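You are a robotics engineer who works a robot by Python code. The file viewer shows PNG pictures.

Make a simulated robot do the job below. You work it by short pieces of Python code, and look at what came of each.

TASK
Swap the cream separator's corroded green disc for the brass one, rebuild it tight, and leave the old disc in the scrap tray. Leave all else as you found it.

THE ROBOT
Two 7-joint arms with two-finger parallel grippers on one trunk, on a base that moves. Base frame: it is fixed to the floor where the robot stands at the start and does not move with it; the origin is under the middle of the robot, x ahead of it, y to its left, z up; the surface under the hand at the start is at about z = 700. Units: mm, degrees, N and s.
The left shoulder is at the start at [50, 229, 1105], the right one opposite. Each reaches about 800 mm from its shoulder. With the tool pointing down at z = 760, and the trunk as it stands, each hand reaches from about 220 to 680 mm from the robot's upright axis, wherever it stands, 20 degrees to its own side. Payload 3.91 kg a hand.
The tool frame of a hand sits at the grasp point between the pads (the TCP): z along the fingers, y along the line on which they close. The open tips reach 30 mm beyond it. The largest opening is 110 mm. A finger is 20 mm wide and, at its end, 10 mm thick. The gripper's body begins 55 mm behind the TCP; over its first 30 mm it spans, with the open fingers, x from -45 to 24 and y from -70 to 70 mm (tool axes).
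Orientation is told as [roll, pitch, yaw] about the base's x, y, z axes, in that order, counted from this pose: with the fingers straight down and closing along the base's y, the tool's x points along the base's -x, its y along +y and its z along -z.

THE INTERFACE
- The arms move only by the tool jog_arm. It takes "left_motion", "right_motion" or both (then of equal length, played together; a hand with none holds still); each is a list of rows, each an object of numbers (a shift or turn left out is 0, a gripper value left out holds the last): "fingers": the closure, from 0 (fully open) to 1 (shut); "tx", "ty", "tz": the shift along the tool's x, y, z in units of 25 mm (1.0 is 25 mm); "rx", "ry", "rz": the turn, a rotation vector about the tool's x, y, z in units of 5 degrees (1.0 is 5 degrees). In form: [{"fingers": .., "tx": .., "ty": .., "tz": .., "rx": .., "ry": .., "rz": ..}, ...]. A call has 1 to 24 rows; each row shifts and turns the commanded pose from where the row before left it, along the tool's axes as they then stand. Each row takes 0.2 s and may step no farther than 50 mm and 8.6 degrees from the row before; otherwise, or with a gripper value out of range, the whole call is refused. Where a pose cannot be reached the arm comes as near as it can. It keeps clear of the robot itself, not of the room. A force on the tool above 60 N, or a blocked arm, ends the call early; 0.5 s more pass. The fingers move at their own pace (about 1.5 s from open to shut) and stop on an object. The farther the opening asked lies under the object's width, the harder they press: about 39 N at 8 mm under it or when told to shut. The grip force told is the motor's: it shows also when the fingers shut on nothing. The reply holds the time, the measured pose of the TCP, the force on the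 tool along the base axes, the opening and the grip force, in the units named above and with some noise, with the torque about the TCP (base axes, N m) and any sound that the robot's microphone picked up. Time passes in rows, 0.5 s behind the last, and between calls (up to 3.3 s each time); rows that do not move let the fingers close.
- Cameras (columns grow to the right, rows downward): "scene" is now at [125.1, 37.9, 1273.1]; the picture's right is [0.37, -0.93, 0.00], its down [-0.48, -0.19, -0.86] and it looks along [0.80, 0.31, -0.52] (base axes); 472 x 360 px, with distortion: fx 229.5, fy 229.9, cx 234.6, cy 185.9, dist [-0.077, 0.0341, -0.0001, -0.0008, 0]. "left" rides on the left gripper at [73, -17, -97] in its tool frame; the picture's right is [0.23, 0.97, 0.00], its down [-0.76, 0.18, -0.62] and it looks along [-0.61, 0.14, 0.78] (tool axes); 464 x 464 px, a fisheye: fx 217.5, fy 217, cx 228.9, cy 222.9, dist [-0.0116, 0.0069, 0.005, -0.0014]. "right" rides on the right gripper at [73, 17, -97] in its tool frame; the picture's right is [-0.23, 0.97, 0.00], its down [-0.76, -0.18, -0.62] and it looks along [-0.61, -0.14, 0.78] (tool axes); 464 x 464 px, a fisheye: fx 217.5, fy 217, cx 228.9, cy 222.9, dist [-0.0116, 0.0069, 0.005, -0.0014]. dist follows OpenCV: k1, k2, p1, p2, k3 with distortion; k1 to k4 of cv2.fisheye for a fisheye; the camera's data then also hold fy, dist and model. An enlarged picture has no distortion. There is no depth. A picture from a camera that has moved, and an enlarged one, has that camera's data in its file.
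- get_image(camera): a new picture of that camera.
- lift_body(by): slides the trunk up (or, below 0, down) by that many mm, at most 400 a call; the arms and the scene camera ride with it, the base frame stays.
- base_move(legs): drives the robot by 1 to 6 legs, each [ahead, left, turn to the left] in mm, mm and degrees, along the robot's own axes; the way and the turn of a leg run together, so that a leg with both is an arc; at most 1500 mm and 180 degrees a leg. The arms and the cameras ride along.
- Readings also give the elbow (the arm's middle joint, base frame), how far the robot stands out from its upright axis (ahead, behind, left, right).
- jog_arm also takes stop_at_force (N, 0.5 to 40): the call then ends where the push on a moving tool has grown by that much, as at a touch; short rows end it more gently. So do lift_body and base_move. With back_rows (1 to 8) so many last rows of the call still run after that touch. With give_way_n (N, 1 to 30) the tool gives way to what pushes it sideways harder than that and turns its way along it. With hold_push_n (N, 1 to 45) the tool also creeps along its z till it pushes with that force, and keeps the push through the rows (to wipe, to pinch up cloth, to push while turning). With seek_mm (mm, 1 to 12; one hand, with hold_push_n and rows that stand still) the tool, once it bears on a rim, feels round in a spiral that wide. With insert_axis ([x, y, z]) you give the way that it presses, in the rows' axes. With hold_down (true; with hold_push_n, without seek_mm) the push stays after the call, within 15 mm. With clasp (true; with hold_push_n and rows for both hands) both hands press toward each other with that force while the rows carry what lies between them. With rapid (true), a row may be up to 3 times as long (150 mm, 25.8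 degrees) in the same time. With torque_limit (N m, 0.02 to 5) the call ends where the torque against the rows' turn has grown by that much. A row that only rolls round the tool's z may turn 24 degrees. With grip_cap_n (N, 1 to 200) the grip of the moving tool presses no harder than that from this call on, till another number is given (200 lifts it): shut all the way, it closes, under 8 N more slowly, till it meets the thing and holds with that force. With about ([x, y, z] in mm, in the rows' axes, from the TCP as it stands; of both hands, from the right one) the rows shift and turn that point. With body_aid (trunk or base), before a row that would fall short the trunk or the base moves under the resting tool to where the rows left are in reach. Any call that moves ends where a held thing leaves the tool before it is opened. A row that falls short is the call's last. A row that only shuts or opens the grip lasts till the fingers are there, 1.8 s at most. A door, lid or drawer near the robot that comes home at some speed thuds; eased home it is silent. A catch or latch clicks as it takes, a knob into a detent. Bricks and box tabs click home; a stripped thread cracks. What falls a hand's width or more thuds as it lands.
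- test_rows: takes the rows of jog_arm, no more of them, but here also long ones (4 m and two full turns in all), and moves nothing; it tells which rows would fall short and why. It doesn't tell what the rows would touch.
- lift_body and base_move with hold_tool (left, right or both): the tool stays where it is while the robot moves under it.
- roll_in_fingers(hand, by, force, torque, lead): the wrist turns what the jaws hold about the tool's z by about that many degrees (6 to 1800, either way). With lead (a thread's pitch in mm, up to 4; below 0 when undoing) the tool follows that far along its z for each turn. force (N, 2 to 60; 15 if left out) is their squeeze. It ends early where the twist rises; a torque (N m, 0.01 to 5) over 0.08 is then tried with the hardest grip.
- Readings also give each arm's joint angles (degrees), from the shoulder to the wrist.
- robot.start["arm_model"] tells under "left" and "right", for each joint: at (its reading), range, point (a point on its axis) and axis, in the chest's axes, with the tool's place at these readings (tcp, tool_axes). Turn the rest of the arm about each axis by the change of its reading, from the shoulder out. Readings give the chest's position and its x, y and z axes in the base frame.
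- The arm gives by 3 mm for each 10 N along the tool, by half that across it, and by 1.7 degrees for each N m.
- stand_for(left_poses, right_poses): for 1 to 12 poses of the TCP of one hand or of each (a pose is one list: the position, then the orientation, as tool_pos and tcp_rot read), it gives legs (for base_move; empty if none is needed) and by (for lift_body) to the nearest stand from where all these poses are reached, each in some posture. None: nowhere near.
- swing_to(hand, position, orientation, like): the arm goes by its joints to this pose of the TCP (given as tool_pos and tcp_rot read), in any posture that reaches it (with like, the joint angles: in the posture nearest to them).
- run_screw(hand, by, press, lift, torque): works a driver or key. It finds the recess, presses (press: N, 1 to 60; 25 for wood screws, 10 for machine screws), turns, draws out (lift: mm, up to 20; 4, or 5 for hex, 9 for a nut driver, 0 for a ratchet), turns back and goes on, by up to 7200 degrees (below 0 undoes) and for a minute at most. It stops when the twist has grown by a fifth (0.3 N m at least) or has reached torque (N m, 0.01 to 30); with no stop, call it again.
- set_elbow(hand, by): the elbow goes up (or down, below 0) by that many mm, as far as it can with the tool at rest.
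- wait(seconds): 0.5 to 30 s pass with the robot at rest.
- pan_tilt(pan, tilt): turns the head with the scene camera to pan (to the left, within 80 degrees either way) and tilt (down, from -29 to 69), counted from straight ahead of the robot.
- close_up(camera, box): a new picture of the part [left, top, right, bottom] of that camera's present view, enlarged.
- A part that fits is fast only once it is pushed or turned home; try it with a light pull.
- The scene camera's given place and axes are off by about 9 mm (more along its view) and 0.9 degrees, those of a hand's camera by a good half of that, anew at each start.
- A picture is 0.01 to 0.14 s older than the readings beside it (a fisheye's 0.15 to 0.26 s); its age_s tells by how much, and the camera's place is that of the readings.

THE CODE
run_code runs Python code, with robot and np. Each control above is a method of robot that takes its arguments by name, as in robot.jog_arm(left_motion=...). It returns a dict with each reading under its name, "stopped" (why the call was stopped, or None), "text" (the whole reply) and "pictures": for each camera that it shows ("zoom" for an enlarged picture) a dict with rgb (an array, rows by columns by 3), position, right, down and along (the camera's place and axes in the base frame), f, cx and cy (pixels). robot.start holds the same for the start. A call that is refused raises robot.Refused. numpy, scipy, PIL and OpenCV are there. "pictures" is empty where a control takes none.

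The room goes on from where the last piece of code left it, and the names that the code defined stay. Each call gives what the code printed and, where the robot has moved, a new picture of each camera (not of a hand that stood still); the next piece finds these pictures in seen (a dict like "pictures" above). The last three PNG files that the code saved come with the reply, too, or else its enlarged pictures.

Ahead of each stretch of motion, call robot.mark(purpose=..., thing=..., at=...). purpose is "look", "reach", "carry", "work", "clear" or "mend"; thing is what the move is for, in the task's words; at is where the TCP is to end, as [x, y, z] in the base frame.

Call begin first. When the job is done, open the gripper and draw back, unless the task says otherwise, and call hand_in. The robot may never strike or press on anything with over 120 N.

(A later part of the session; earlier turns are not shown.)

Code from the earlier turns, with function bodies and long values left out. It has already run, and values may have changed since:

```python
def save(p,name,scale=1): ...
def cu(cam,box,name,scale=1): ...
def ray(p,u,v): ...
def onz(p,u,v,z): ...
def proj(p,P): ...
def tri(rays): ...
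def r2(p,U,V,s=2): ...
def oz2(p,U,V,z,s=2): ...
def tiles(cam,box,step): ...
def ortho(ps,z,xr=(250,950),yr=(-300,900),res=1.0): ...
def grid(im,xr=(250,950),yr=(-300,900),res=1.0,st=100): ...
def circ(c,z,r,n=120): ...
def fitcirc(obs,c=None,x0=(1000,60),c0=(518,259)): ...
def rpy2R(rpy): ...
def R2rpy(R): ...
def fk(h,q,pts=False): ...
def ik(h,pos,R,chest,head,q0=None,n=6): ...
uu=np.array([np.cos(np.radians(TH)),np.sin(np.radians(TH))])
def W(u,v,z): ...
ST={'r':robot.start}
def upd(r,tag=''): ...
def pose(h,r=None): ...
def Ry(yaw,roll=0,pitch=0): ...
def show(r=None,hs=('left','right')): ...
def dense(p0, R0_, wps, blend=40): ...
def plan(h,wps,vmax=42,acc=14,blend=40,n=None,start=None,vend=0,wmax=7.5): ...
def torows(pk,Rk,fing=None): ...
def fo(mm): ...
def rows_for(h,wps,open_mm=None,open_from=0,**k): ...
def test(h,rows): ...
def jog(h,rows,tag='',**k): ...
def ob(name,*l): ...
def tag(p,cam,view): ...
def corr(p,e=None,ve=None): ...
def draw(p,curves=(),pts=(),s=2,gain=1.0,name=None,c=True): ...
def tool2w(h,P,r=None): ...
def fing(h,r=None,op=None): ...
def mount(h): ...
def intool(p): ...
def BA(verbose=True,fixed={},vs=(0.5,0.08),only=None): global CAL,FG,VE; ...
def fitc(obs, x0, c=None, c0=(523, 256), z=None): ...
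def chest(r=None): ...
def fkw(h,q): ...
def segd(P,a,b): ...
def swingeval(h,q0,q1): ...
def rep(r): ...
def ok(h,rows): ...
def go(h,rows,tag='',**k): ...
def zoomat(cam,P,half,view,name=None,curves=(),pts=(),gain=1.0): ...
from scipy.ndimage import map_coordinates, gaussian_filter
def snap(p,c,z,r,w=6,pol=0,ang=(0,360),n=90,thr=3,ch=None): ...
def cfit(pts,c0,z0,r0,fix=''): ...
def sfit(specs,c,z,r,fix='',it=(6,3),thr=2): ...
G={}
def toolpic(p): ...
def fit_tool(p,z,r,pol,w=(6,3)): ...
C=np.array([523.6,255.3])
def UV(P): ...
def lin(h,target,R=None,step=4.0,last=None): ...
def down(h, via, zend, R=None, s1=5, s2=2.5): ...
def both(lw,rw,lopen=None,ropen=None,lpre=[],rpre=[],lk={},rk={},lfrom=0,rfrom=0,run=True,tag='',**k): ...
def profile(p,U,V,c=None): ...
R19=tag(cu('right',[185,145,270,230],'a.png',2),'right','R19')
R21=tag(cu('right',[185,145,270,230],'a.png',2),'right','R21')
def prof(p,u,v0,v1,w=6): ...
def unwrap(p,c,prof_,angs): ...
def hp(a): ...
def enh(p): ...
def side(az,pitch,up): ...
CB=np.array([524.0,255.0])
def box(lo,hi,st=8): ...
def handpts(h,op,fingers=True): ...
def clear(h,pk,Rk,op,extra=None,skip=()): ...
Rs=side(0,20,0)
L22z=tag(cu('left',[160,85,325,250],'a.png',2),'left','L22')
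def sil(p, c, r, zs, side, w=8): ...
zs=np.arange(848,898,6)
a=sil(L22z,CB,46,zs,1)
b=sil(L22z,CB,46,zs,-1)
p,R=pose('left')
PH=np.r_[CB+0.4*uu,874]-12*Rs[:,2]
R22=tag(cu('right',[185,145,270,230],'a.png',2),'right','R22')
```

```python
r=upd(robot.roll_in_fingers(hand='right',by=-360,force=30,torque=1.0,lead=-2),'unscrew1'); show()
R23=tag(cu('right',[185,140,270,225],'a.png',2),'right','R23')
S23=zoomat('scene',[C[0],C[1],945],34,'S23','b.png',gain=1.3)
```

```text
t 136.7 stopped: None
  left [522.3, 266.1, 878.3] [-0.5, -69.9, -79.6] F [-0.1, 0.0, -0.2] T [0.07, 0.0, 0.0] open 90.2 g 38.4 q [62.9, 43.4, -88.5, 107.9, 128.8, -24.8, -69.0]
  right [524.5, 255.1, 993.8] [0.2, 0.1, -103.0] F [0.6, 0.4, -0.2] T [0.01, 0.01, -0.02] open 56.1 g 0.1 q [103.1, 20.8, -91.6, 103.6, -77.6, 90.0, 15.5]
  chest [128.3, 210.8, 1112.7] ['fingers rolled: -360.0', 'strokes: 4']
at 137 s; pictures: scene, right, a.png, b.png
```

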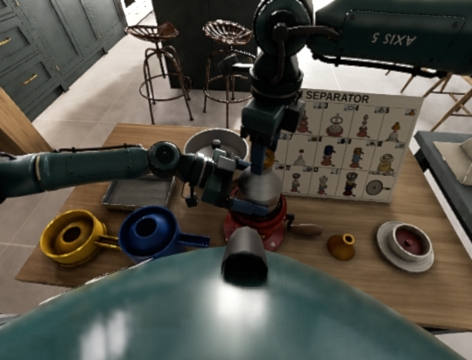

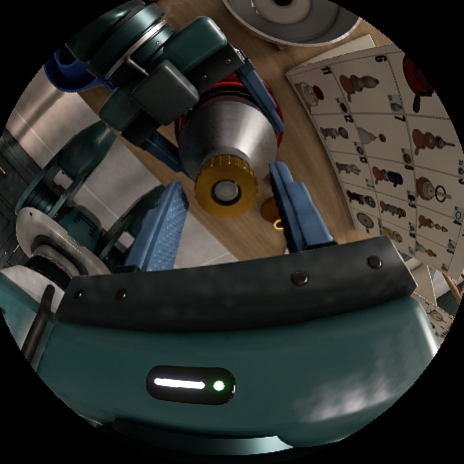

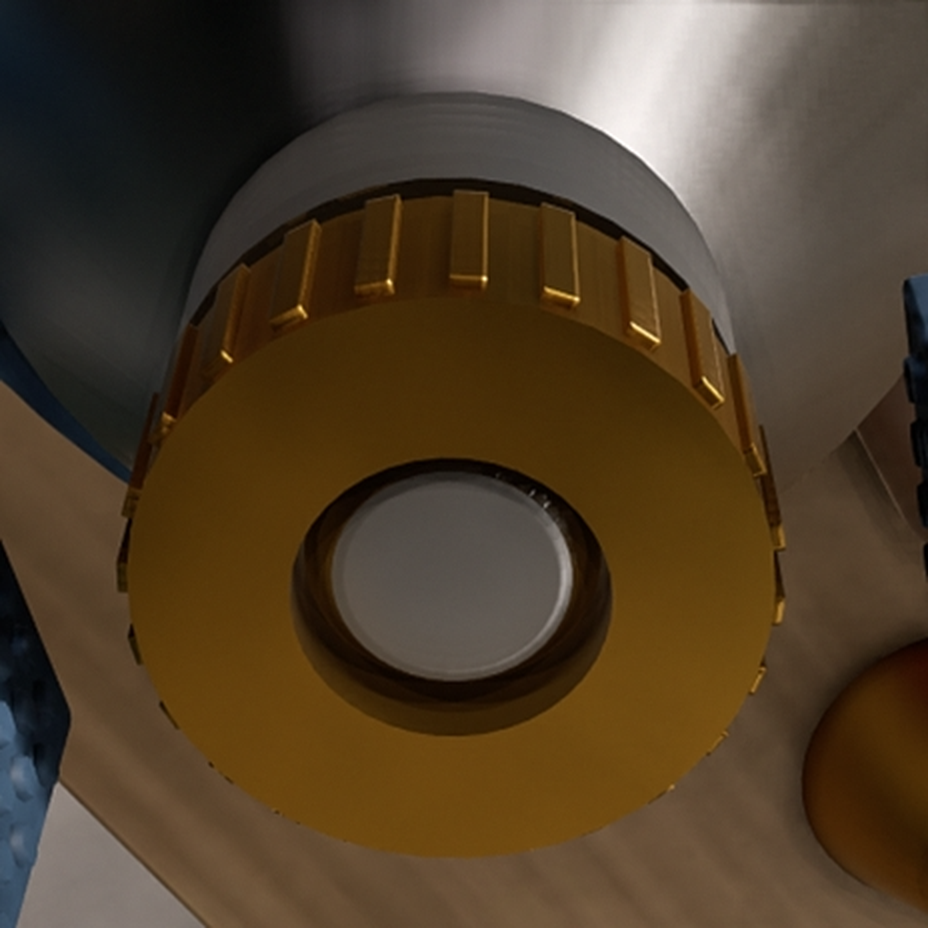

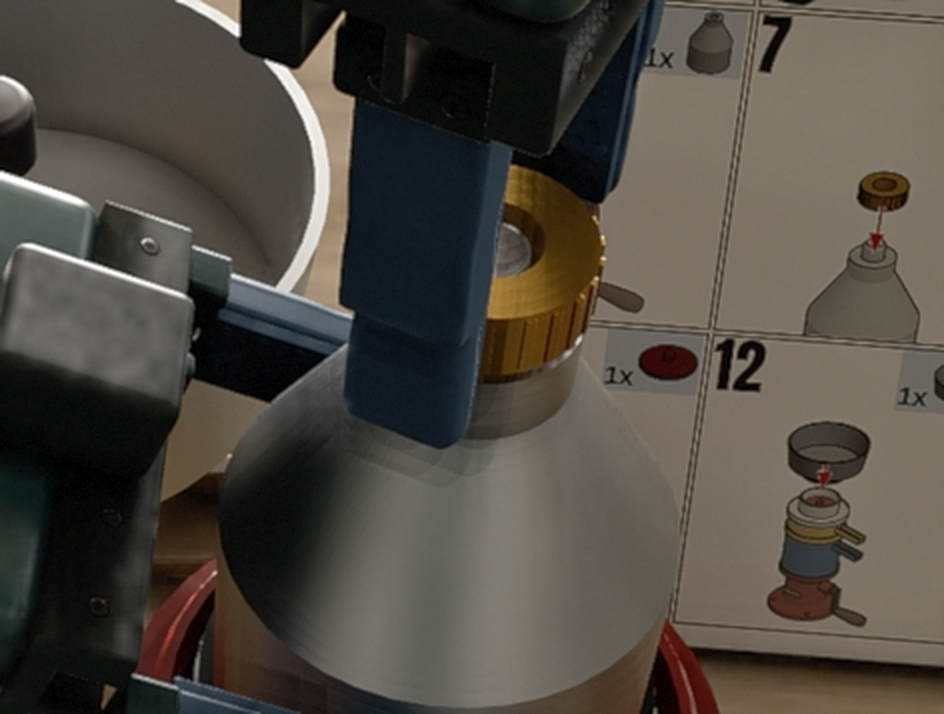

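```python
def nutstate(P_,z0=17.2,dz0=0,c0=(0,0)):
    q=intool(P_)
    b,i1=sfit([(q,1)],list(c0),z0,9.4,fix='r',it=(14,5,3))
    pts=snap(q,b[:2],b[2]+0.4+dz0,7.2,w=5,pol=-1,ang=(130,230),n=40,thr=2)
    x,i2=cfit(pts,b[:2],b[2]+dz0,7.2,fix='cr')
    return np.round(b,2).tolist(),i1,round(x[2]-b[2],2),i2
print(nutstate(R19)); print(nutstate(R22)); print(nutstate(R23,dz0=2.5))
```

```text
([0.0, 0.2, 17.16, 9.4], 'n=90 med=0.00 in=1.00', np.float64(0.15), 'n=40 med=0.01 in=1.00')
([-0.1, 0.17, 17.3, 9.4], 'n=88 med=0.01 in=1.00', np.float64(0.22), 'n=40 med=0.02 in=1.00')
([1.65, 0.23, 16.7, 9.4], 'n=85 med=0.02 in=1.00', np.float64(2.76), 'n=40 med=0.01 in=1.00')
at 137 s; pictures: none, as the robot has not moved
```

```python
def ease(total,vmax,acc):
    L=abs(total); ss=np.linspace(0,L,600); sm=(ss[1:]+ss[:-1])/2
    v=np.minimum(vmax,np.minimum(np.sqrt(2*acc*sm),np.sqrt(2*acc*(L-sm))))
    t=np.r_[0,np.cumsum(np.diff(ss)/v)]; N=int(np.ceil(t[-1]))
    return np.sign(total)*np.diff(np.interp(np.linspace(0,t[-1],N+1),t,ss))
def roll(total,pitch=0,vmax=22,acc=10): return [{'rz':float(d/5),'tz':float(d/360*pitch/25)} for d in ease(total,vmax,acc)]
def j7(): return ST['r']['right_joint angles'][6]
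UND=366
rw=roll(150-j7()); rw[0]['fingers']=fo(48)
rw[-1]['tz']=-0.5/25
r=go('right',rw+[{'fingers':1.0}],'rewind'); show(hs=['right'])
st=roll(-300,2.5,vmax=19); print(len(st))
r=go('right',st+[{'tz':-1/25},{'tz':0},{'tz':0},{'tz':0}],'undo',torque_limit=1.0); show(); UND+=300
R24=tag(cu('right',[185,140,270,225],'a.png',2),'right','R24'); print(nutstate(R24,dz0=4.7))
```

```text
t 139.7 stopped: None
  right [524.8, 255.6, 994.0] [-0.2, 0.2, 122.5] F [0.4, 0.3, -0.1] T [-0.04, 0.02, 0.0] open 36.3 g 39.3 q [111.7, 19.7, -101.2, 103.4, -71.1, 82.1, 147.7]
  chest [128.4, 210.8, 1112.6] ["right joints allow a turn about the tool's z of: [60.0, -320.0]"]
18
t 144.2 stopped: None
  left [522.2, 266.2, 878.3] [-0.5, -69.9, -79.5] F [0.4, 0.1, 0.6] T [0.05, -0.02, 0.03] open 90.2 g 38.9 q [63.1, 43.5, -88.5, 108.1, 128.8, -24.7, -68.8]
  right [524.5, 253.8, 996.6] [0.0, -0.3, 62.6] F [0.4, -0.4, -2.2] T [0.03, 0.01, 0.01] open 36.6 g 38.6 q [95.2, 20.3, -82.2, 103.4, -83.1, 98.0, -148.9]
  chest [129.1, 210.6, 1111.7] ["right joints allow a turn about the tool's z of: [360.0, -20.0]"]
([0.68, 0.17, 17.07, 9.4], 'n=89 med=0.00 in=1.00', np.float64(4.87), 'n=40 med=0.01 in=1.00')
at 144 s; pictures: scene, right, a.png
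```

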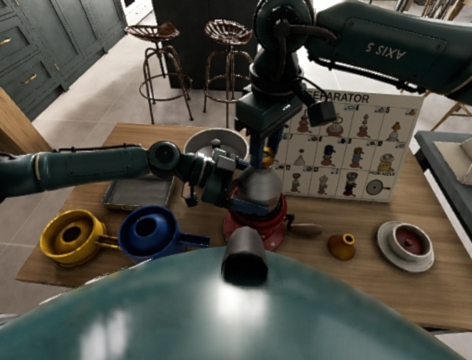

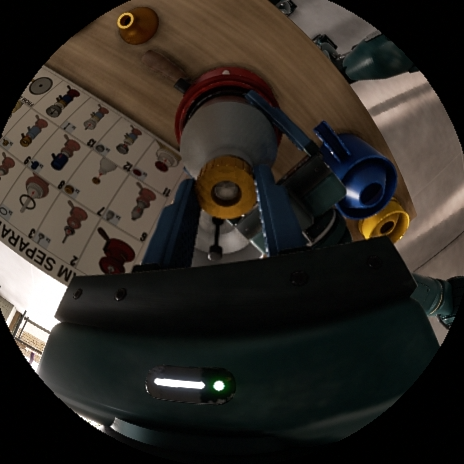

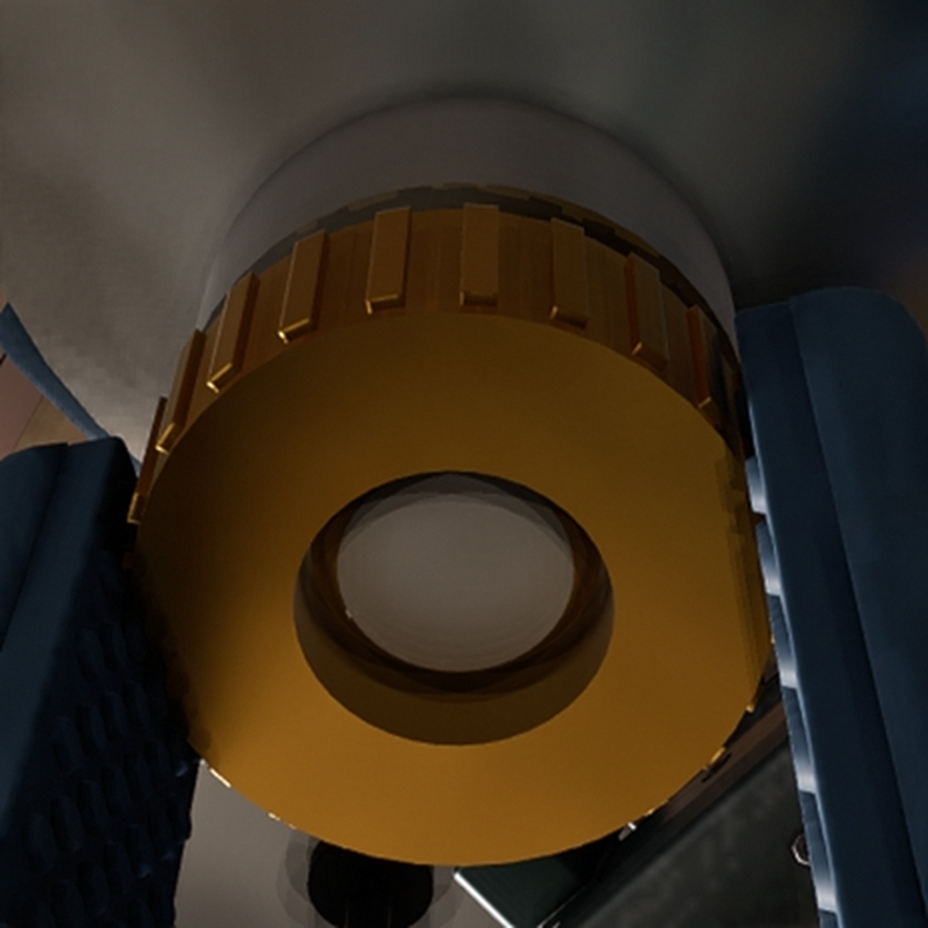

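```python
def undo_stroke(n=300):
    global UND
    rw=roll(150-j7()); rw[0]['fingers']=fo(48); rw[0]['tz']=1/25
    go('right',[{'fingers':fo(48),'tz':1/25}]+roll(150-j7())+[{'fingers':1.0}],'rewind')
    r=go('right',roll(-n,2.5,vmax=19)+[{'tz':-1/25},{'tz':0},{'tz':0},{'tz':0}],'undo',torque_limit=1.0); show(); UND+=n
    P_=tag(cu('right',[185,140,270,225],'a.png',2),'right','Rn'); print(UND,UND/360*2.5+0.2,nutstate(P_,dz0=UND/360*2.5))
    return P_
R25=undo_stroke()
```

```text
t 153.5 stopped: None
  left [522.2, 266.1, 878.4] [-0.4, -69.8, -79.6] F [-0.2, -0.8, 0.3] T [0.1, 0.0, -0.02] open 90.2 g 39.0 q [62.5, 43.3, -88.4, 107.7, 128.8, -24.8, -69.4]
  right [525.1, 254.7, 997.9] [-0.1, -0.1, 63.9] F [0.4, 1.3, -2.9] T [-0.01, -0.06, 0.01] open 37.1 g 38.8 q [94.8, 20.2, -82.0, 103.4, -83.5, 98.2, -150.2]
  chest [128.4, 211.5, 1115.1] ["right joints allow a turn about the tool's z of: [360.0, -20.0]"]
966 6.908333333333333 ([0.92, 0.18, 17.03, 9.4], 'n=89 med=0.00 in=1.00', np.float64(6.94), 'n=40 med=0.01 in=1.00')
at 154 s; pictures: scene, a.png
```

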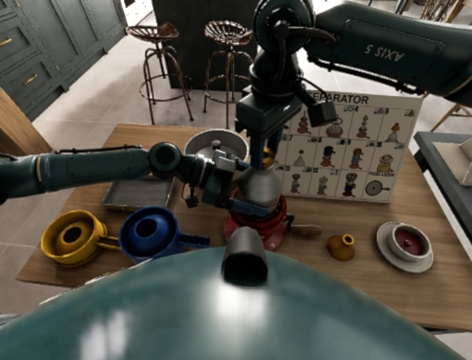

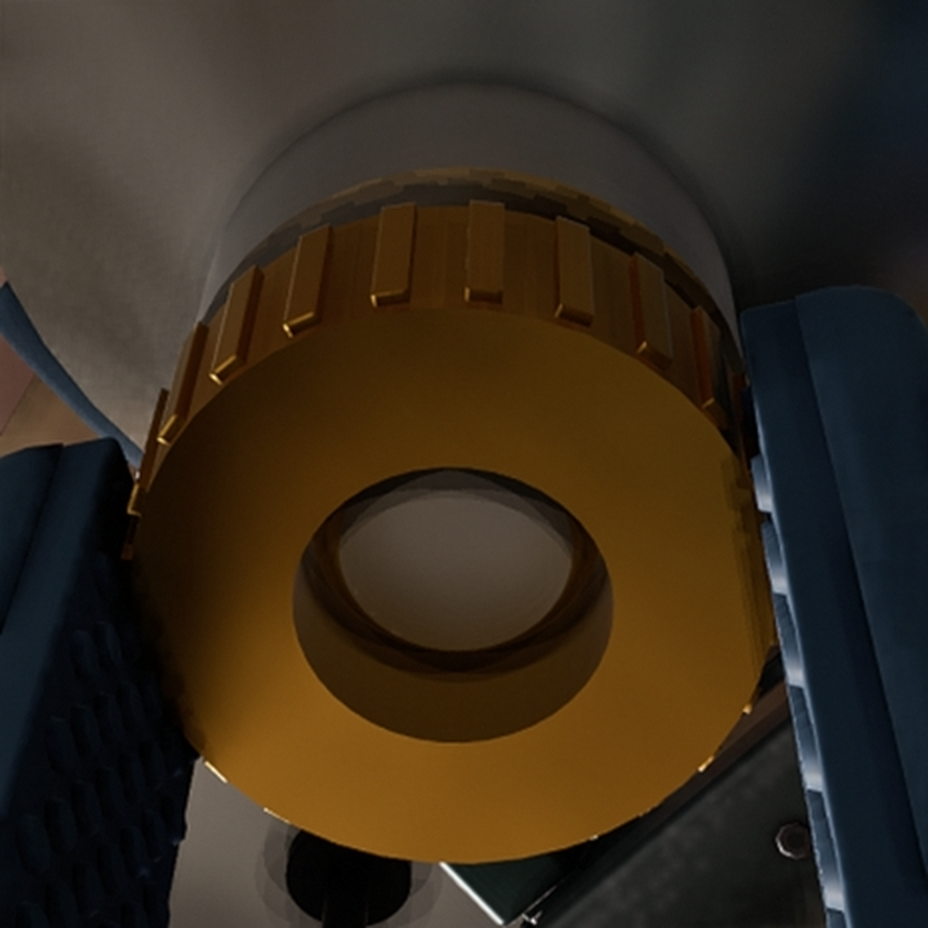

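```python
R26=undo_stroke()
```

```text
t 163.4 stopped: None
  left [522.2, 266.2, 878.4] [-0.4, -69.8, -79.7] F [-0.1, -0.5, 0.4] T [0.04, 0.01, 0.01] open 90.2 g 39.0 q [62.9, 43.4, -88.5, 107.9, 128.8, -24.8, -69.0]
  right [525.2, 254.2, 998.3] [0.1, -0.1, 63.5] F [-0.2, 2.1, -2.8] T [0.02, 0.0, 0.01] open 35.6 g 39.0 q [95.8, 20.2, -82.5, 103.1, -82.5, 97.9, -149.8]
  chest [127.8, 212.1, 1112.4] ["right joints allow a turn about the tool's z of: [360.0, -20.0]"]
1266 8.991666666666665 ([1.3, 0.21, 15.95, 9.4], 'n=86 med=0.01 in=1.00', np.float64(9.01), 'n=40 med=0.00 in=1.00')
at 163 s; pictures: scene, a.png
```

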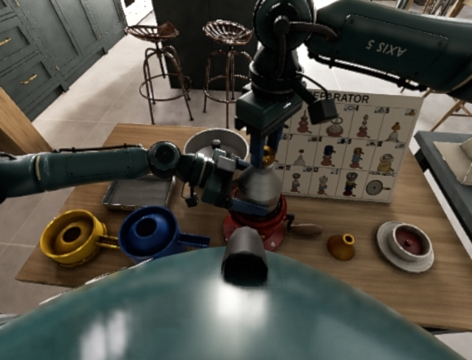

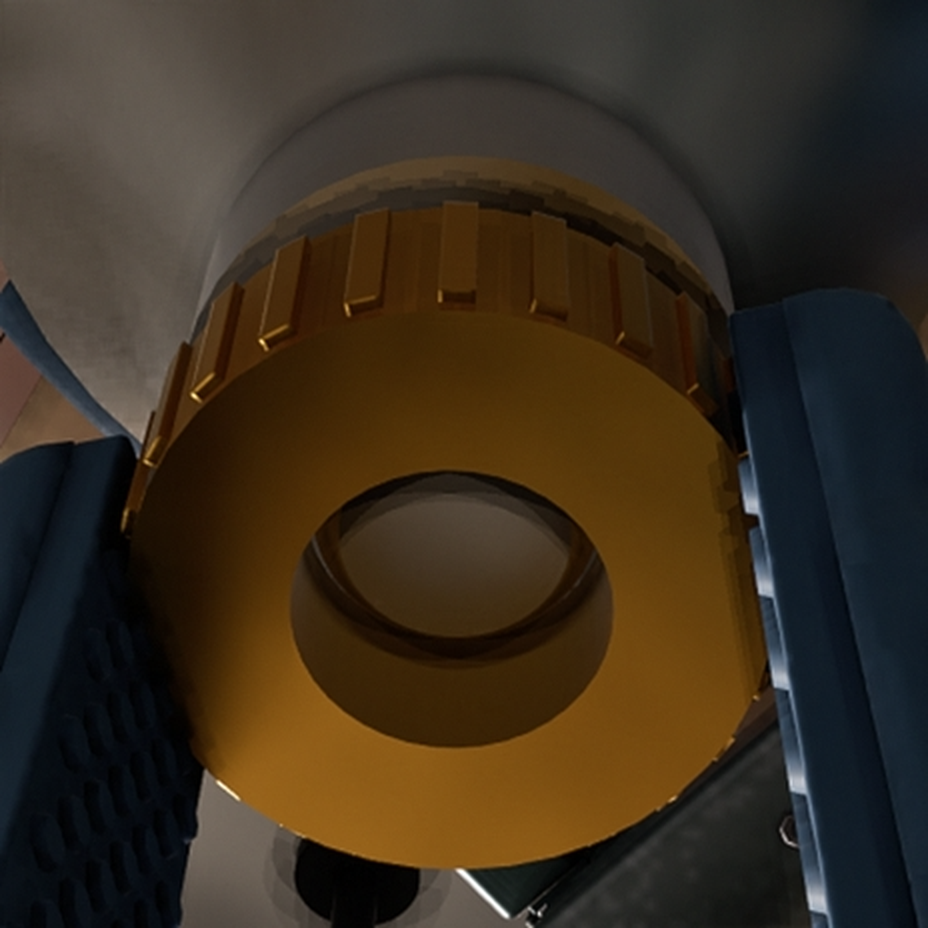

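```python
def undo_stroke(n=300,back=0.5):
    global UND
    go('right',[{'fingers':fo(48),'tz':back/25}]+roll(152-j7())+[{'fingers':1.0}],'rewind'); show(hs=['right'])
    r=go('right',roll(-n,2.5,vmax=19)+[{'tz':-1/25},{'tz':0},{'tz':0},{'tz':0}],'undo',torque_limit=1.0); show(); UND+=n
    P_=tag(cu('right',[185,140,270,225],'a.png',2),'right','Rn'); print(UND,UND/360*2.5+0.2,nutstate(P_,z0=16.5,c0=(1,0),dz0=UND/360*2.5))
    return P_
R27=undo_stroke(310,0.3)
```

```text
t 168.2 stopped: None
  right [524.0, 255.3, 1001.8] [-0.3, 0.2, 121.7] F [1.8, 1.3, 0.6] T [-0.01, -0.05, 0.01] open 36.9 g 39.2 q [112.6, 19.7, -101.1, 103.3, -70.3, 82.4, 148.4]
  chest [127.9, 212.1, 1112.2] ["right joints allow a turn about the tool's z of: [60.0, -320.0]"]
t 172.9 stopped: None
  left [522.2, 266.2, 878.3] [-0.4, -69.8, -79.6] F [0.1, 1.7, -0.1] T [0.05, 0.01, 0.02] open 90.2 g 38.7 q [62.5, 43.4, -88.3, 107.7, 128.9, -24.8, -69.5]
  right [524.9, 254.0, 1002.2] [0.0, 0.0, 71.6] F [-0.5, 0.2, -0.3] T [-0.01, 0.0, -0.01] open 36.8 g 38.7 q [94.9, 20.1, -81.4, 103.2, -83.2, 98.9, -157.8]
  chest [128.2, 210.5, 1114.6] ["right joints allow a turn about the tool's z of: [360.0, -10.0]"]
1576 11.144444444444446 ([0.85, 0.2, 16.73, 9.4], 'n=80 med=0.01 in=1.00', np.float64(10.75), 'n=40 med=0.04 in=1.00')
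at 173 s; pictures: scene, right, a.png
```

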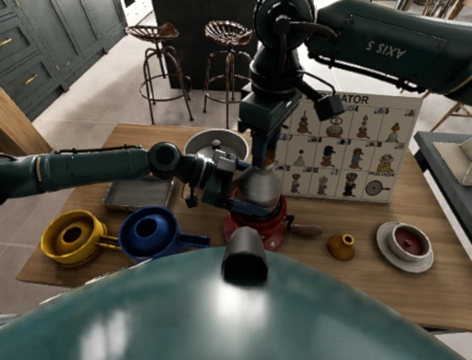

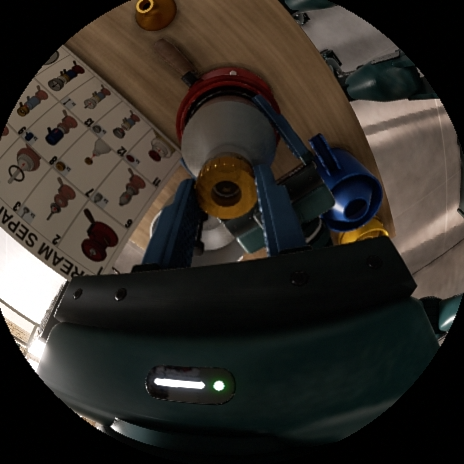

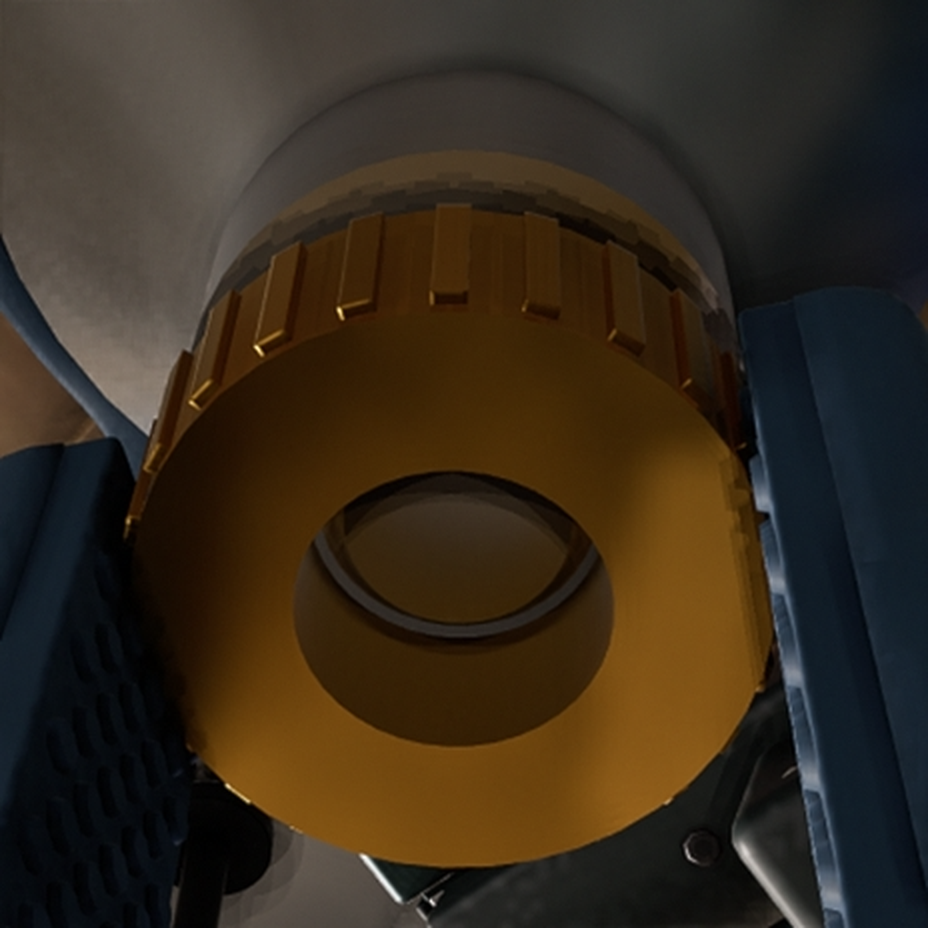

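```python
G['nut_off']=pose('right'); print(G['nut_off'][0])
robot.mark(purpose='carry',thing='bowl nut',at=list(W(-100,-150,731)))
p,R=pose('right')
r=go('right',lin('right',p+[0,0,20],step=4),'nut up',stop_at_force=5); show()
R28=tag(cu('right',[185,125,270,225],'a.png',2),'right','R28')
S28=zoomat('scene',[C[0],C[1],965],34,'S28','b.png',gain=1.3)
```

```text
[ 524.9  254.  1002.2]
t 174.3 stopped: None
  left [522.2, 266.2, 878.3] [-0.4, -69.8, -79.6] F [0.2, 0.7, -0.3] T [0.05, 0.0, -0.02] open 90.2 g 38.5 q [62.5, 43.3, -88.3, 107.7, 128.9, -24.8, -69.5]
  right [524.4, 253.9, 1021.4] [-0.1, -0.1, 72.0] F [-0.9, -0.2, 0.0] T [0.0, -0.02, 0.01] open 36.8 g 38.8 q [96.8, 19.8, -79.7, 102.1, -81.1, 100.7, -158.5]
  chest [128.1, 210.5, 1114.6] ["right joints allow a turn about the tool's z of: [360.0, -10.0]"]
at 174 s; pictures: scene, right, a.png, b.png
```

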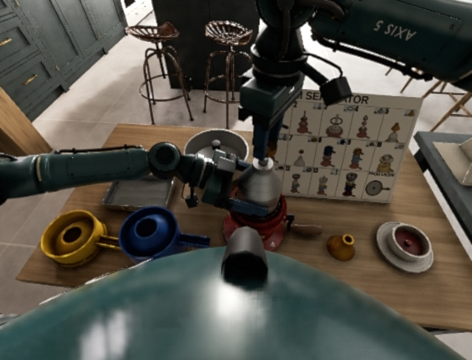

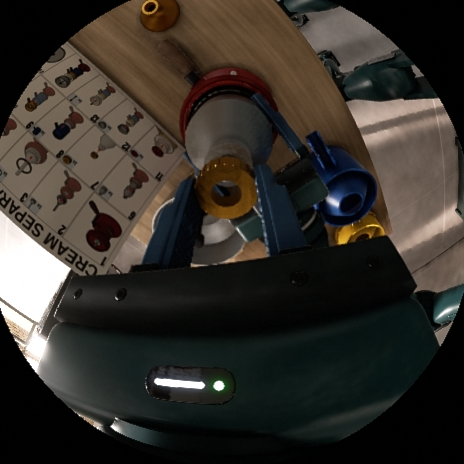

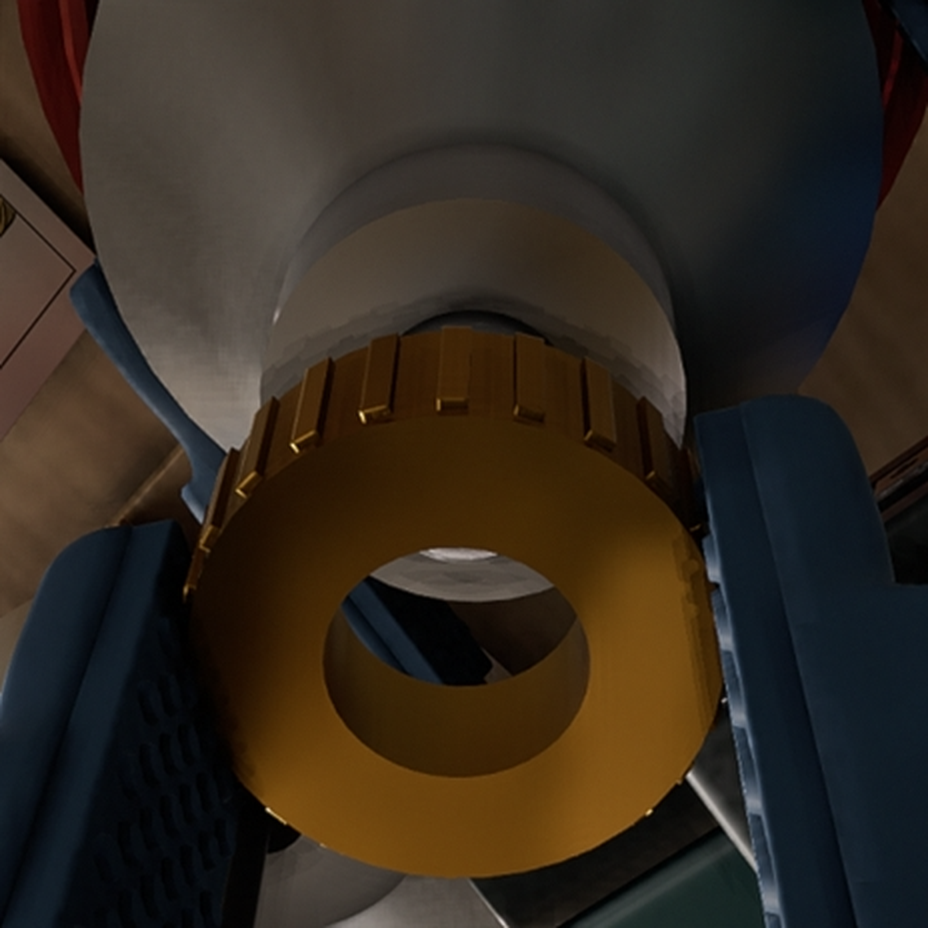

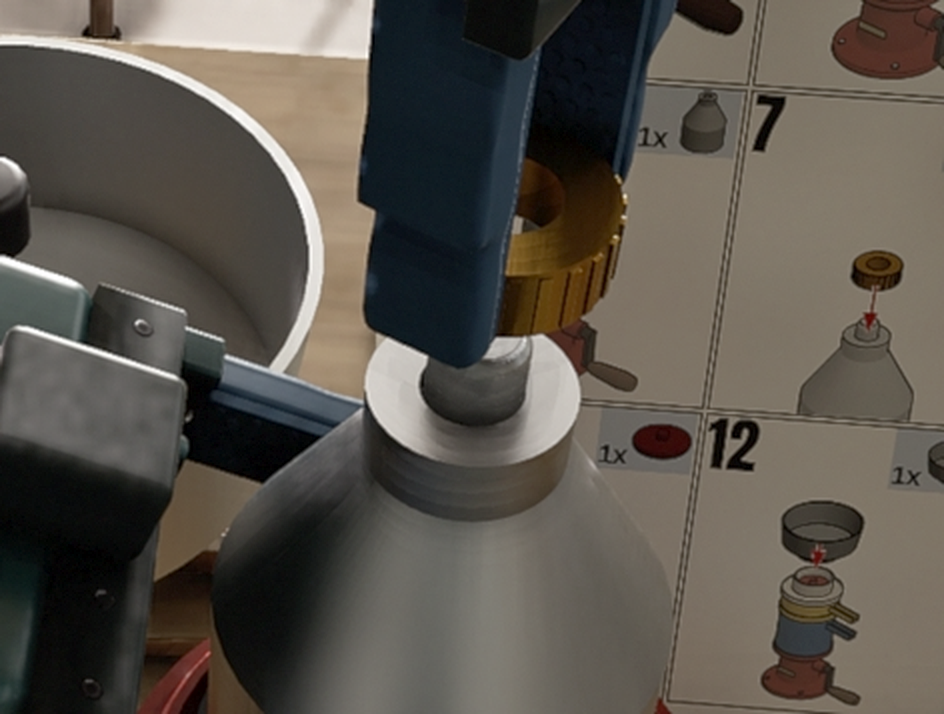

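```python
PN=W(-100,-150,748)
lw=[(PH-45*Rs[:,2]+[0,0,10],Rs,20),(PH-125*Rs[:,2]+[0,0,38],Rs,30),(W(0,265,995),Ry(10))]
rw=[(W(-60,-130,1015),Ry(40),90),(np.r_[PN[:2],830],Ry(10),40),(PN,Ry(10))]
pk,Rk,_=plan('left',lw,vmax=38,acc=13,wmax=8.4); print(len(pk),clear('left',pk,Rk,110))
pk,Rk,_=plan('right',rw,vmax=38,acc=9); print(len(pk),clear('right',pk,Rk,38))
r=both(lw,rw,lpre=[{'fingers':0.0}],lopen=50,lfrom=2.0,lk=dict(vmax=38,acc=13,wmax=8.4),rk=dict(vmax=38,acc=9),run=False)
```

```text
21 {'red': (25, 0), 'hood': (9, 2), 'hood2': (18, 0), 'hood3': (21, 0), 'neck': (28, 0), 'blue': (15, 2), 'bsp2': (43, 0), 'bsp3': (42, 0), 'bsp4': (43, 0)}
17 {'red': (20, 16), 'hood': (43, 12), 'neck': (16, 2), 'brass': (33, 15), 'table': (18, 16)}
21 ['every row is in reach']
at 174 s; pictures: scene
```

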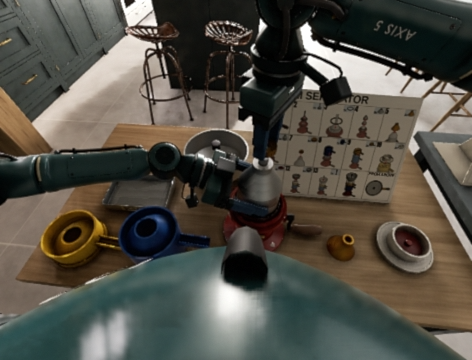

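```python
PN=W(-110,-160,748)
rw=[(W(-70,-140,1015),Ry(40),90),(np.r_[PN[:2],830],Ry(10),40),(PN,Ry(10))]
robot.mark(purpose='carry',thing='bowl nut',at=list(W(-110,-160,731)))
r=both(lw,rw,lpre=[{'fingers':0.0}],lopen=50,lfrom=2.0,lk=dict(vmax=38,acc=13,wmax=8.4),rk=dict(vmax=38,acc=9),tag='nut carry'); show()
p,R=pose('right')
r=go('right',down('right',[p[0],p[1],737],722,s2=2),'nut set',stop_at_force=3); show(hs=['right']); G['nut_park']=pose('right')
S29=zoomat('scene',[C[0],C[1],955],34,'S29','a.png',gain=1.3)
```

```text
21 ['every row is in reach']
t 176.9 stopped: stopped in row 10 (right hand): the held thing left the tool; the commanded pose is now the measured one
  left [497.9, 405.6, 963.1] [-15.6, -59.8, -53.2] F [-0.3, 0.4, 0.6] T [0.02, -0.01, -0.04] open 49.6 g 0.1 q [74.8, 70.2, -84.1, 121.6, 126.5, -37.1, -45.4]
  right [484.4, 135.0, 1001.4] [0.0, -0.2, 44.3] F [0.2, 0.1, 0.4] T [-0.08, 0.0, 0.02] open 0.1 g 30.1 q [95.3, 43.7, -78.9, 126.3, -78.2, 99.4, -130.5]
  chest [128.0, 211.5, 1112.3] ["left joints allow a turn about the tool's z of: [130.0, -240.0]", "right joints allow a turn about the tool's z of: [310.0, -40.0]", 'heard: thud, thud', 'stopped in row 10 (right hand): the held thing left the tool; the commanded pose is now the measured one']
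Traceback (most recent call last):
  File "code72", line 6, in <module>
    r=go('right',down('right',[p[0],p[1],737],722,s2=2),'nut set',stop_at_force=3); show(hs=['right']); G['nut_park']=pose('right')
  File "code25", line 7, in go
    assert ok(h,rows)
           ~~^^^^^^^^
  File "code25", line 3, in ok
    t=rep(robot.test_rows(**{h+'_motion':rows}))
          ~~~~~~~~~~~~~~~^^^^^^^^^^^^^^^^^^^^^^
Refused: the rows must be a list of 1 to 24 entries
at 178 s; pictures: scene, right, left
```

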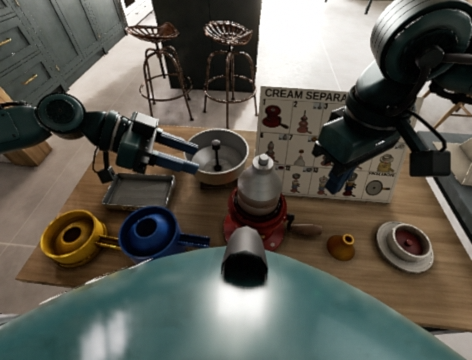

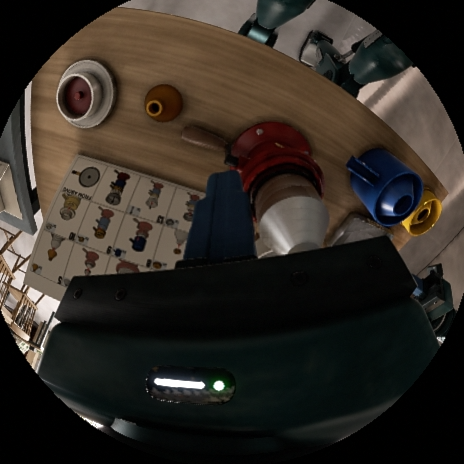

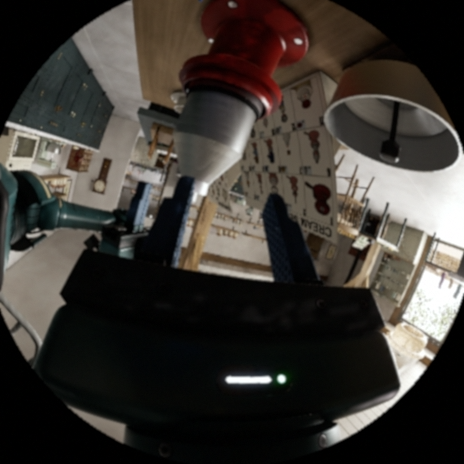

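```python
Rm=tag(seen['right'],'right','M1'); Sm=tag(seen['scene'],'scene','M1s'); Lm=tag(seen['left'],'left','M1l')
save((255*(Rm['rgb']/255.)**0.7).astype(np.uint8),'a.png',2.5)
a=cu('right',[215,5,345,110],'b.png',2)
b=cu('right',[300,30,420,170],'c.png',2)
```

```text
at 180 s; pictures: a.png, b.png, c.png
```

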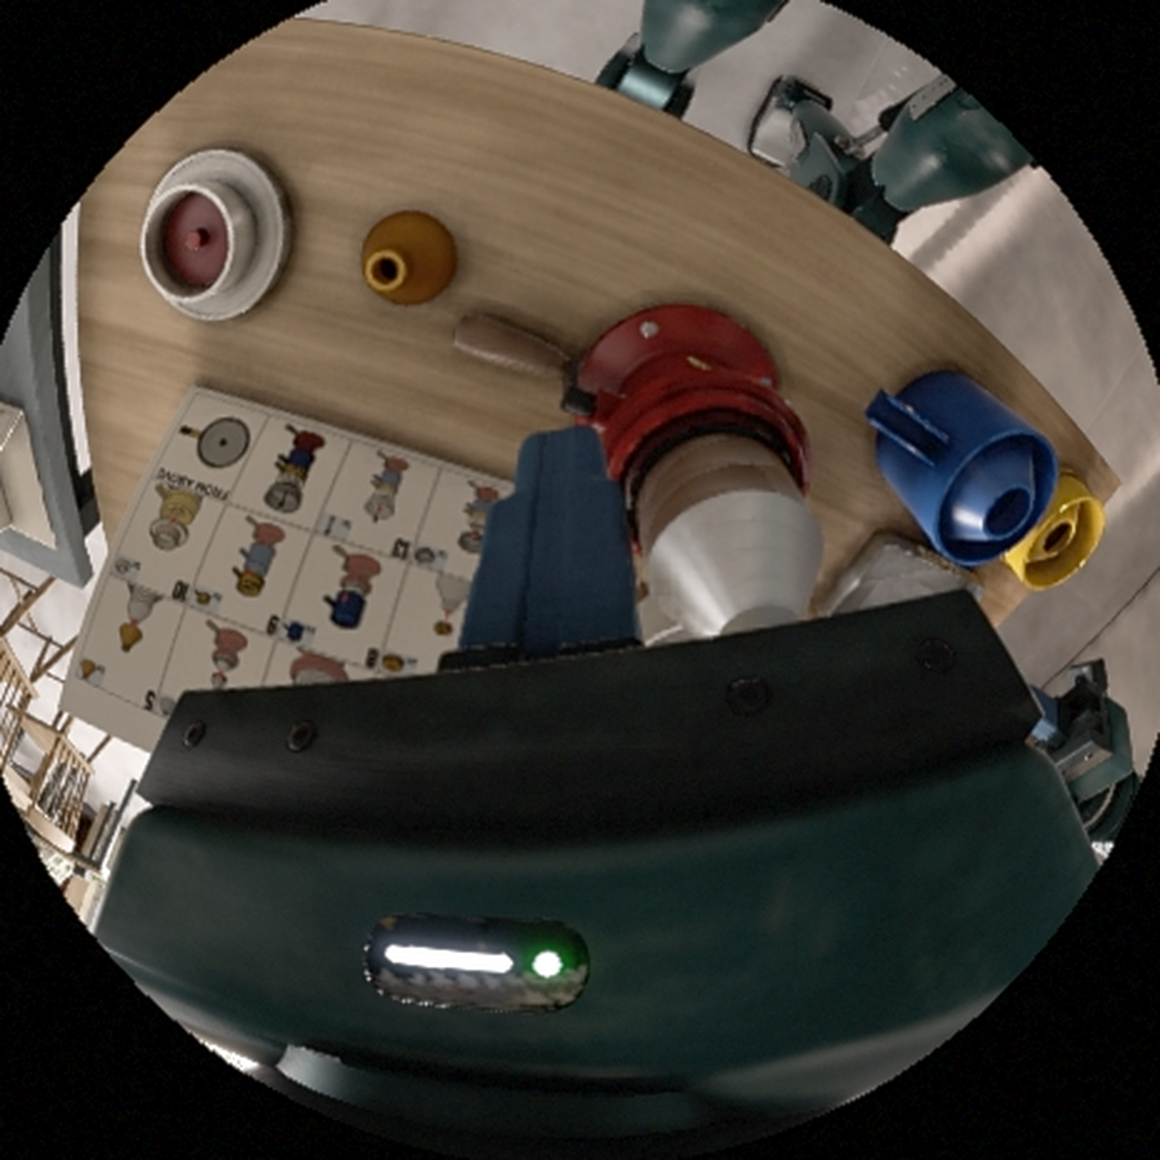

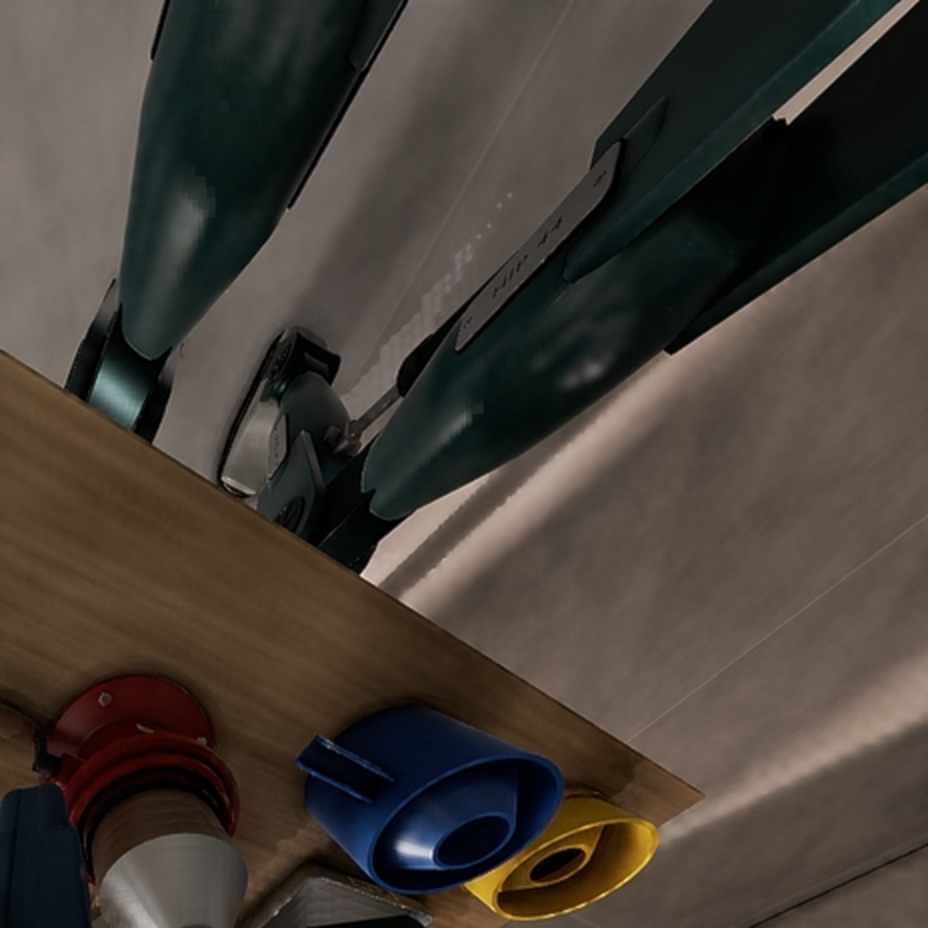

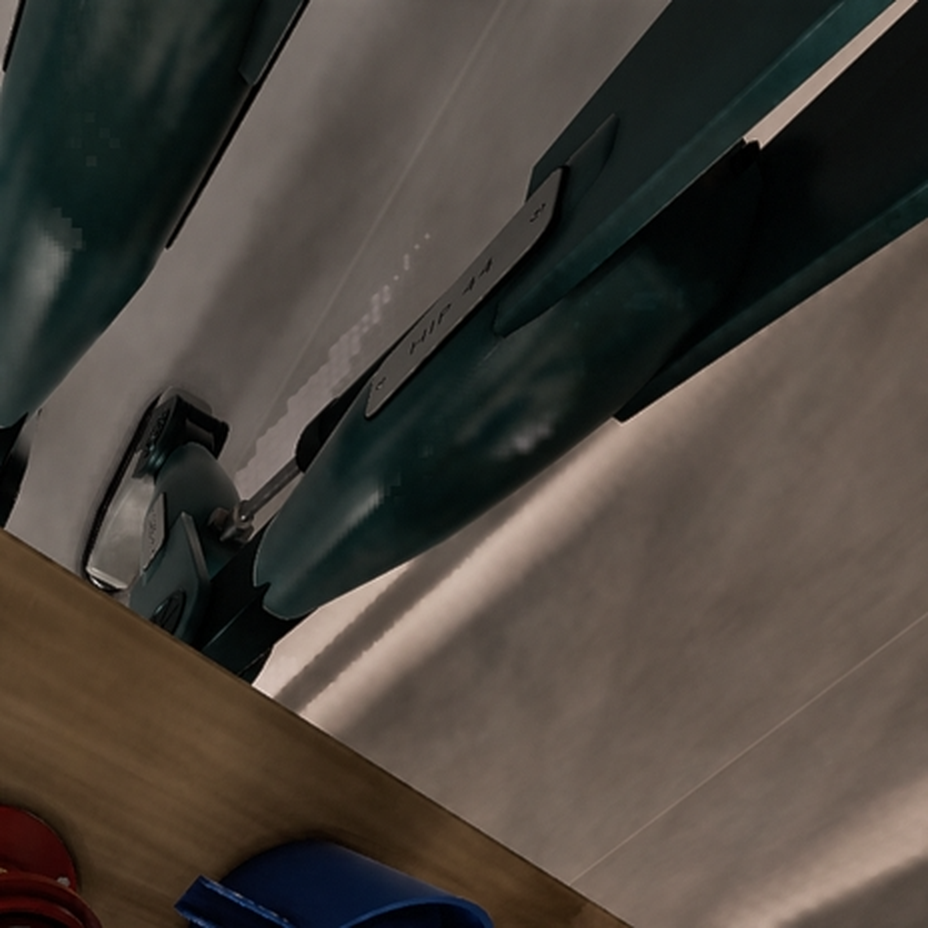

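```python
a=cu('left',[130,10,345,125],'a.png',2)
b=cu('scene',[180,115,400,270],'b.png',2)
c=cu('right',[60,20,240,170],'c.png',2)
```

```text
at 180 s; pictures: a.png, b.png, c.png
```

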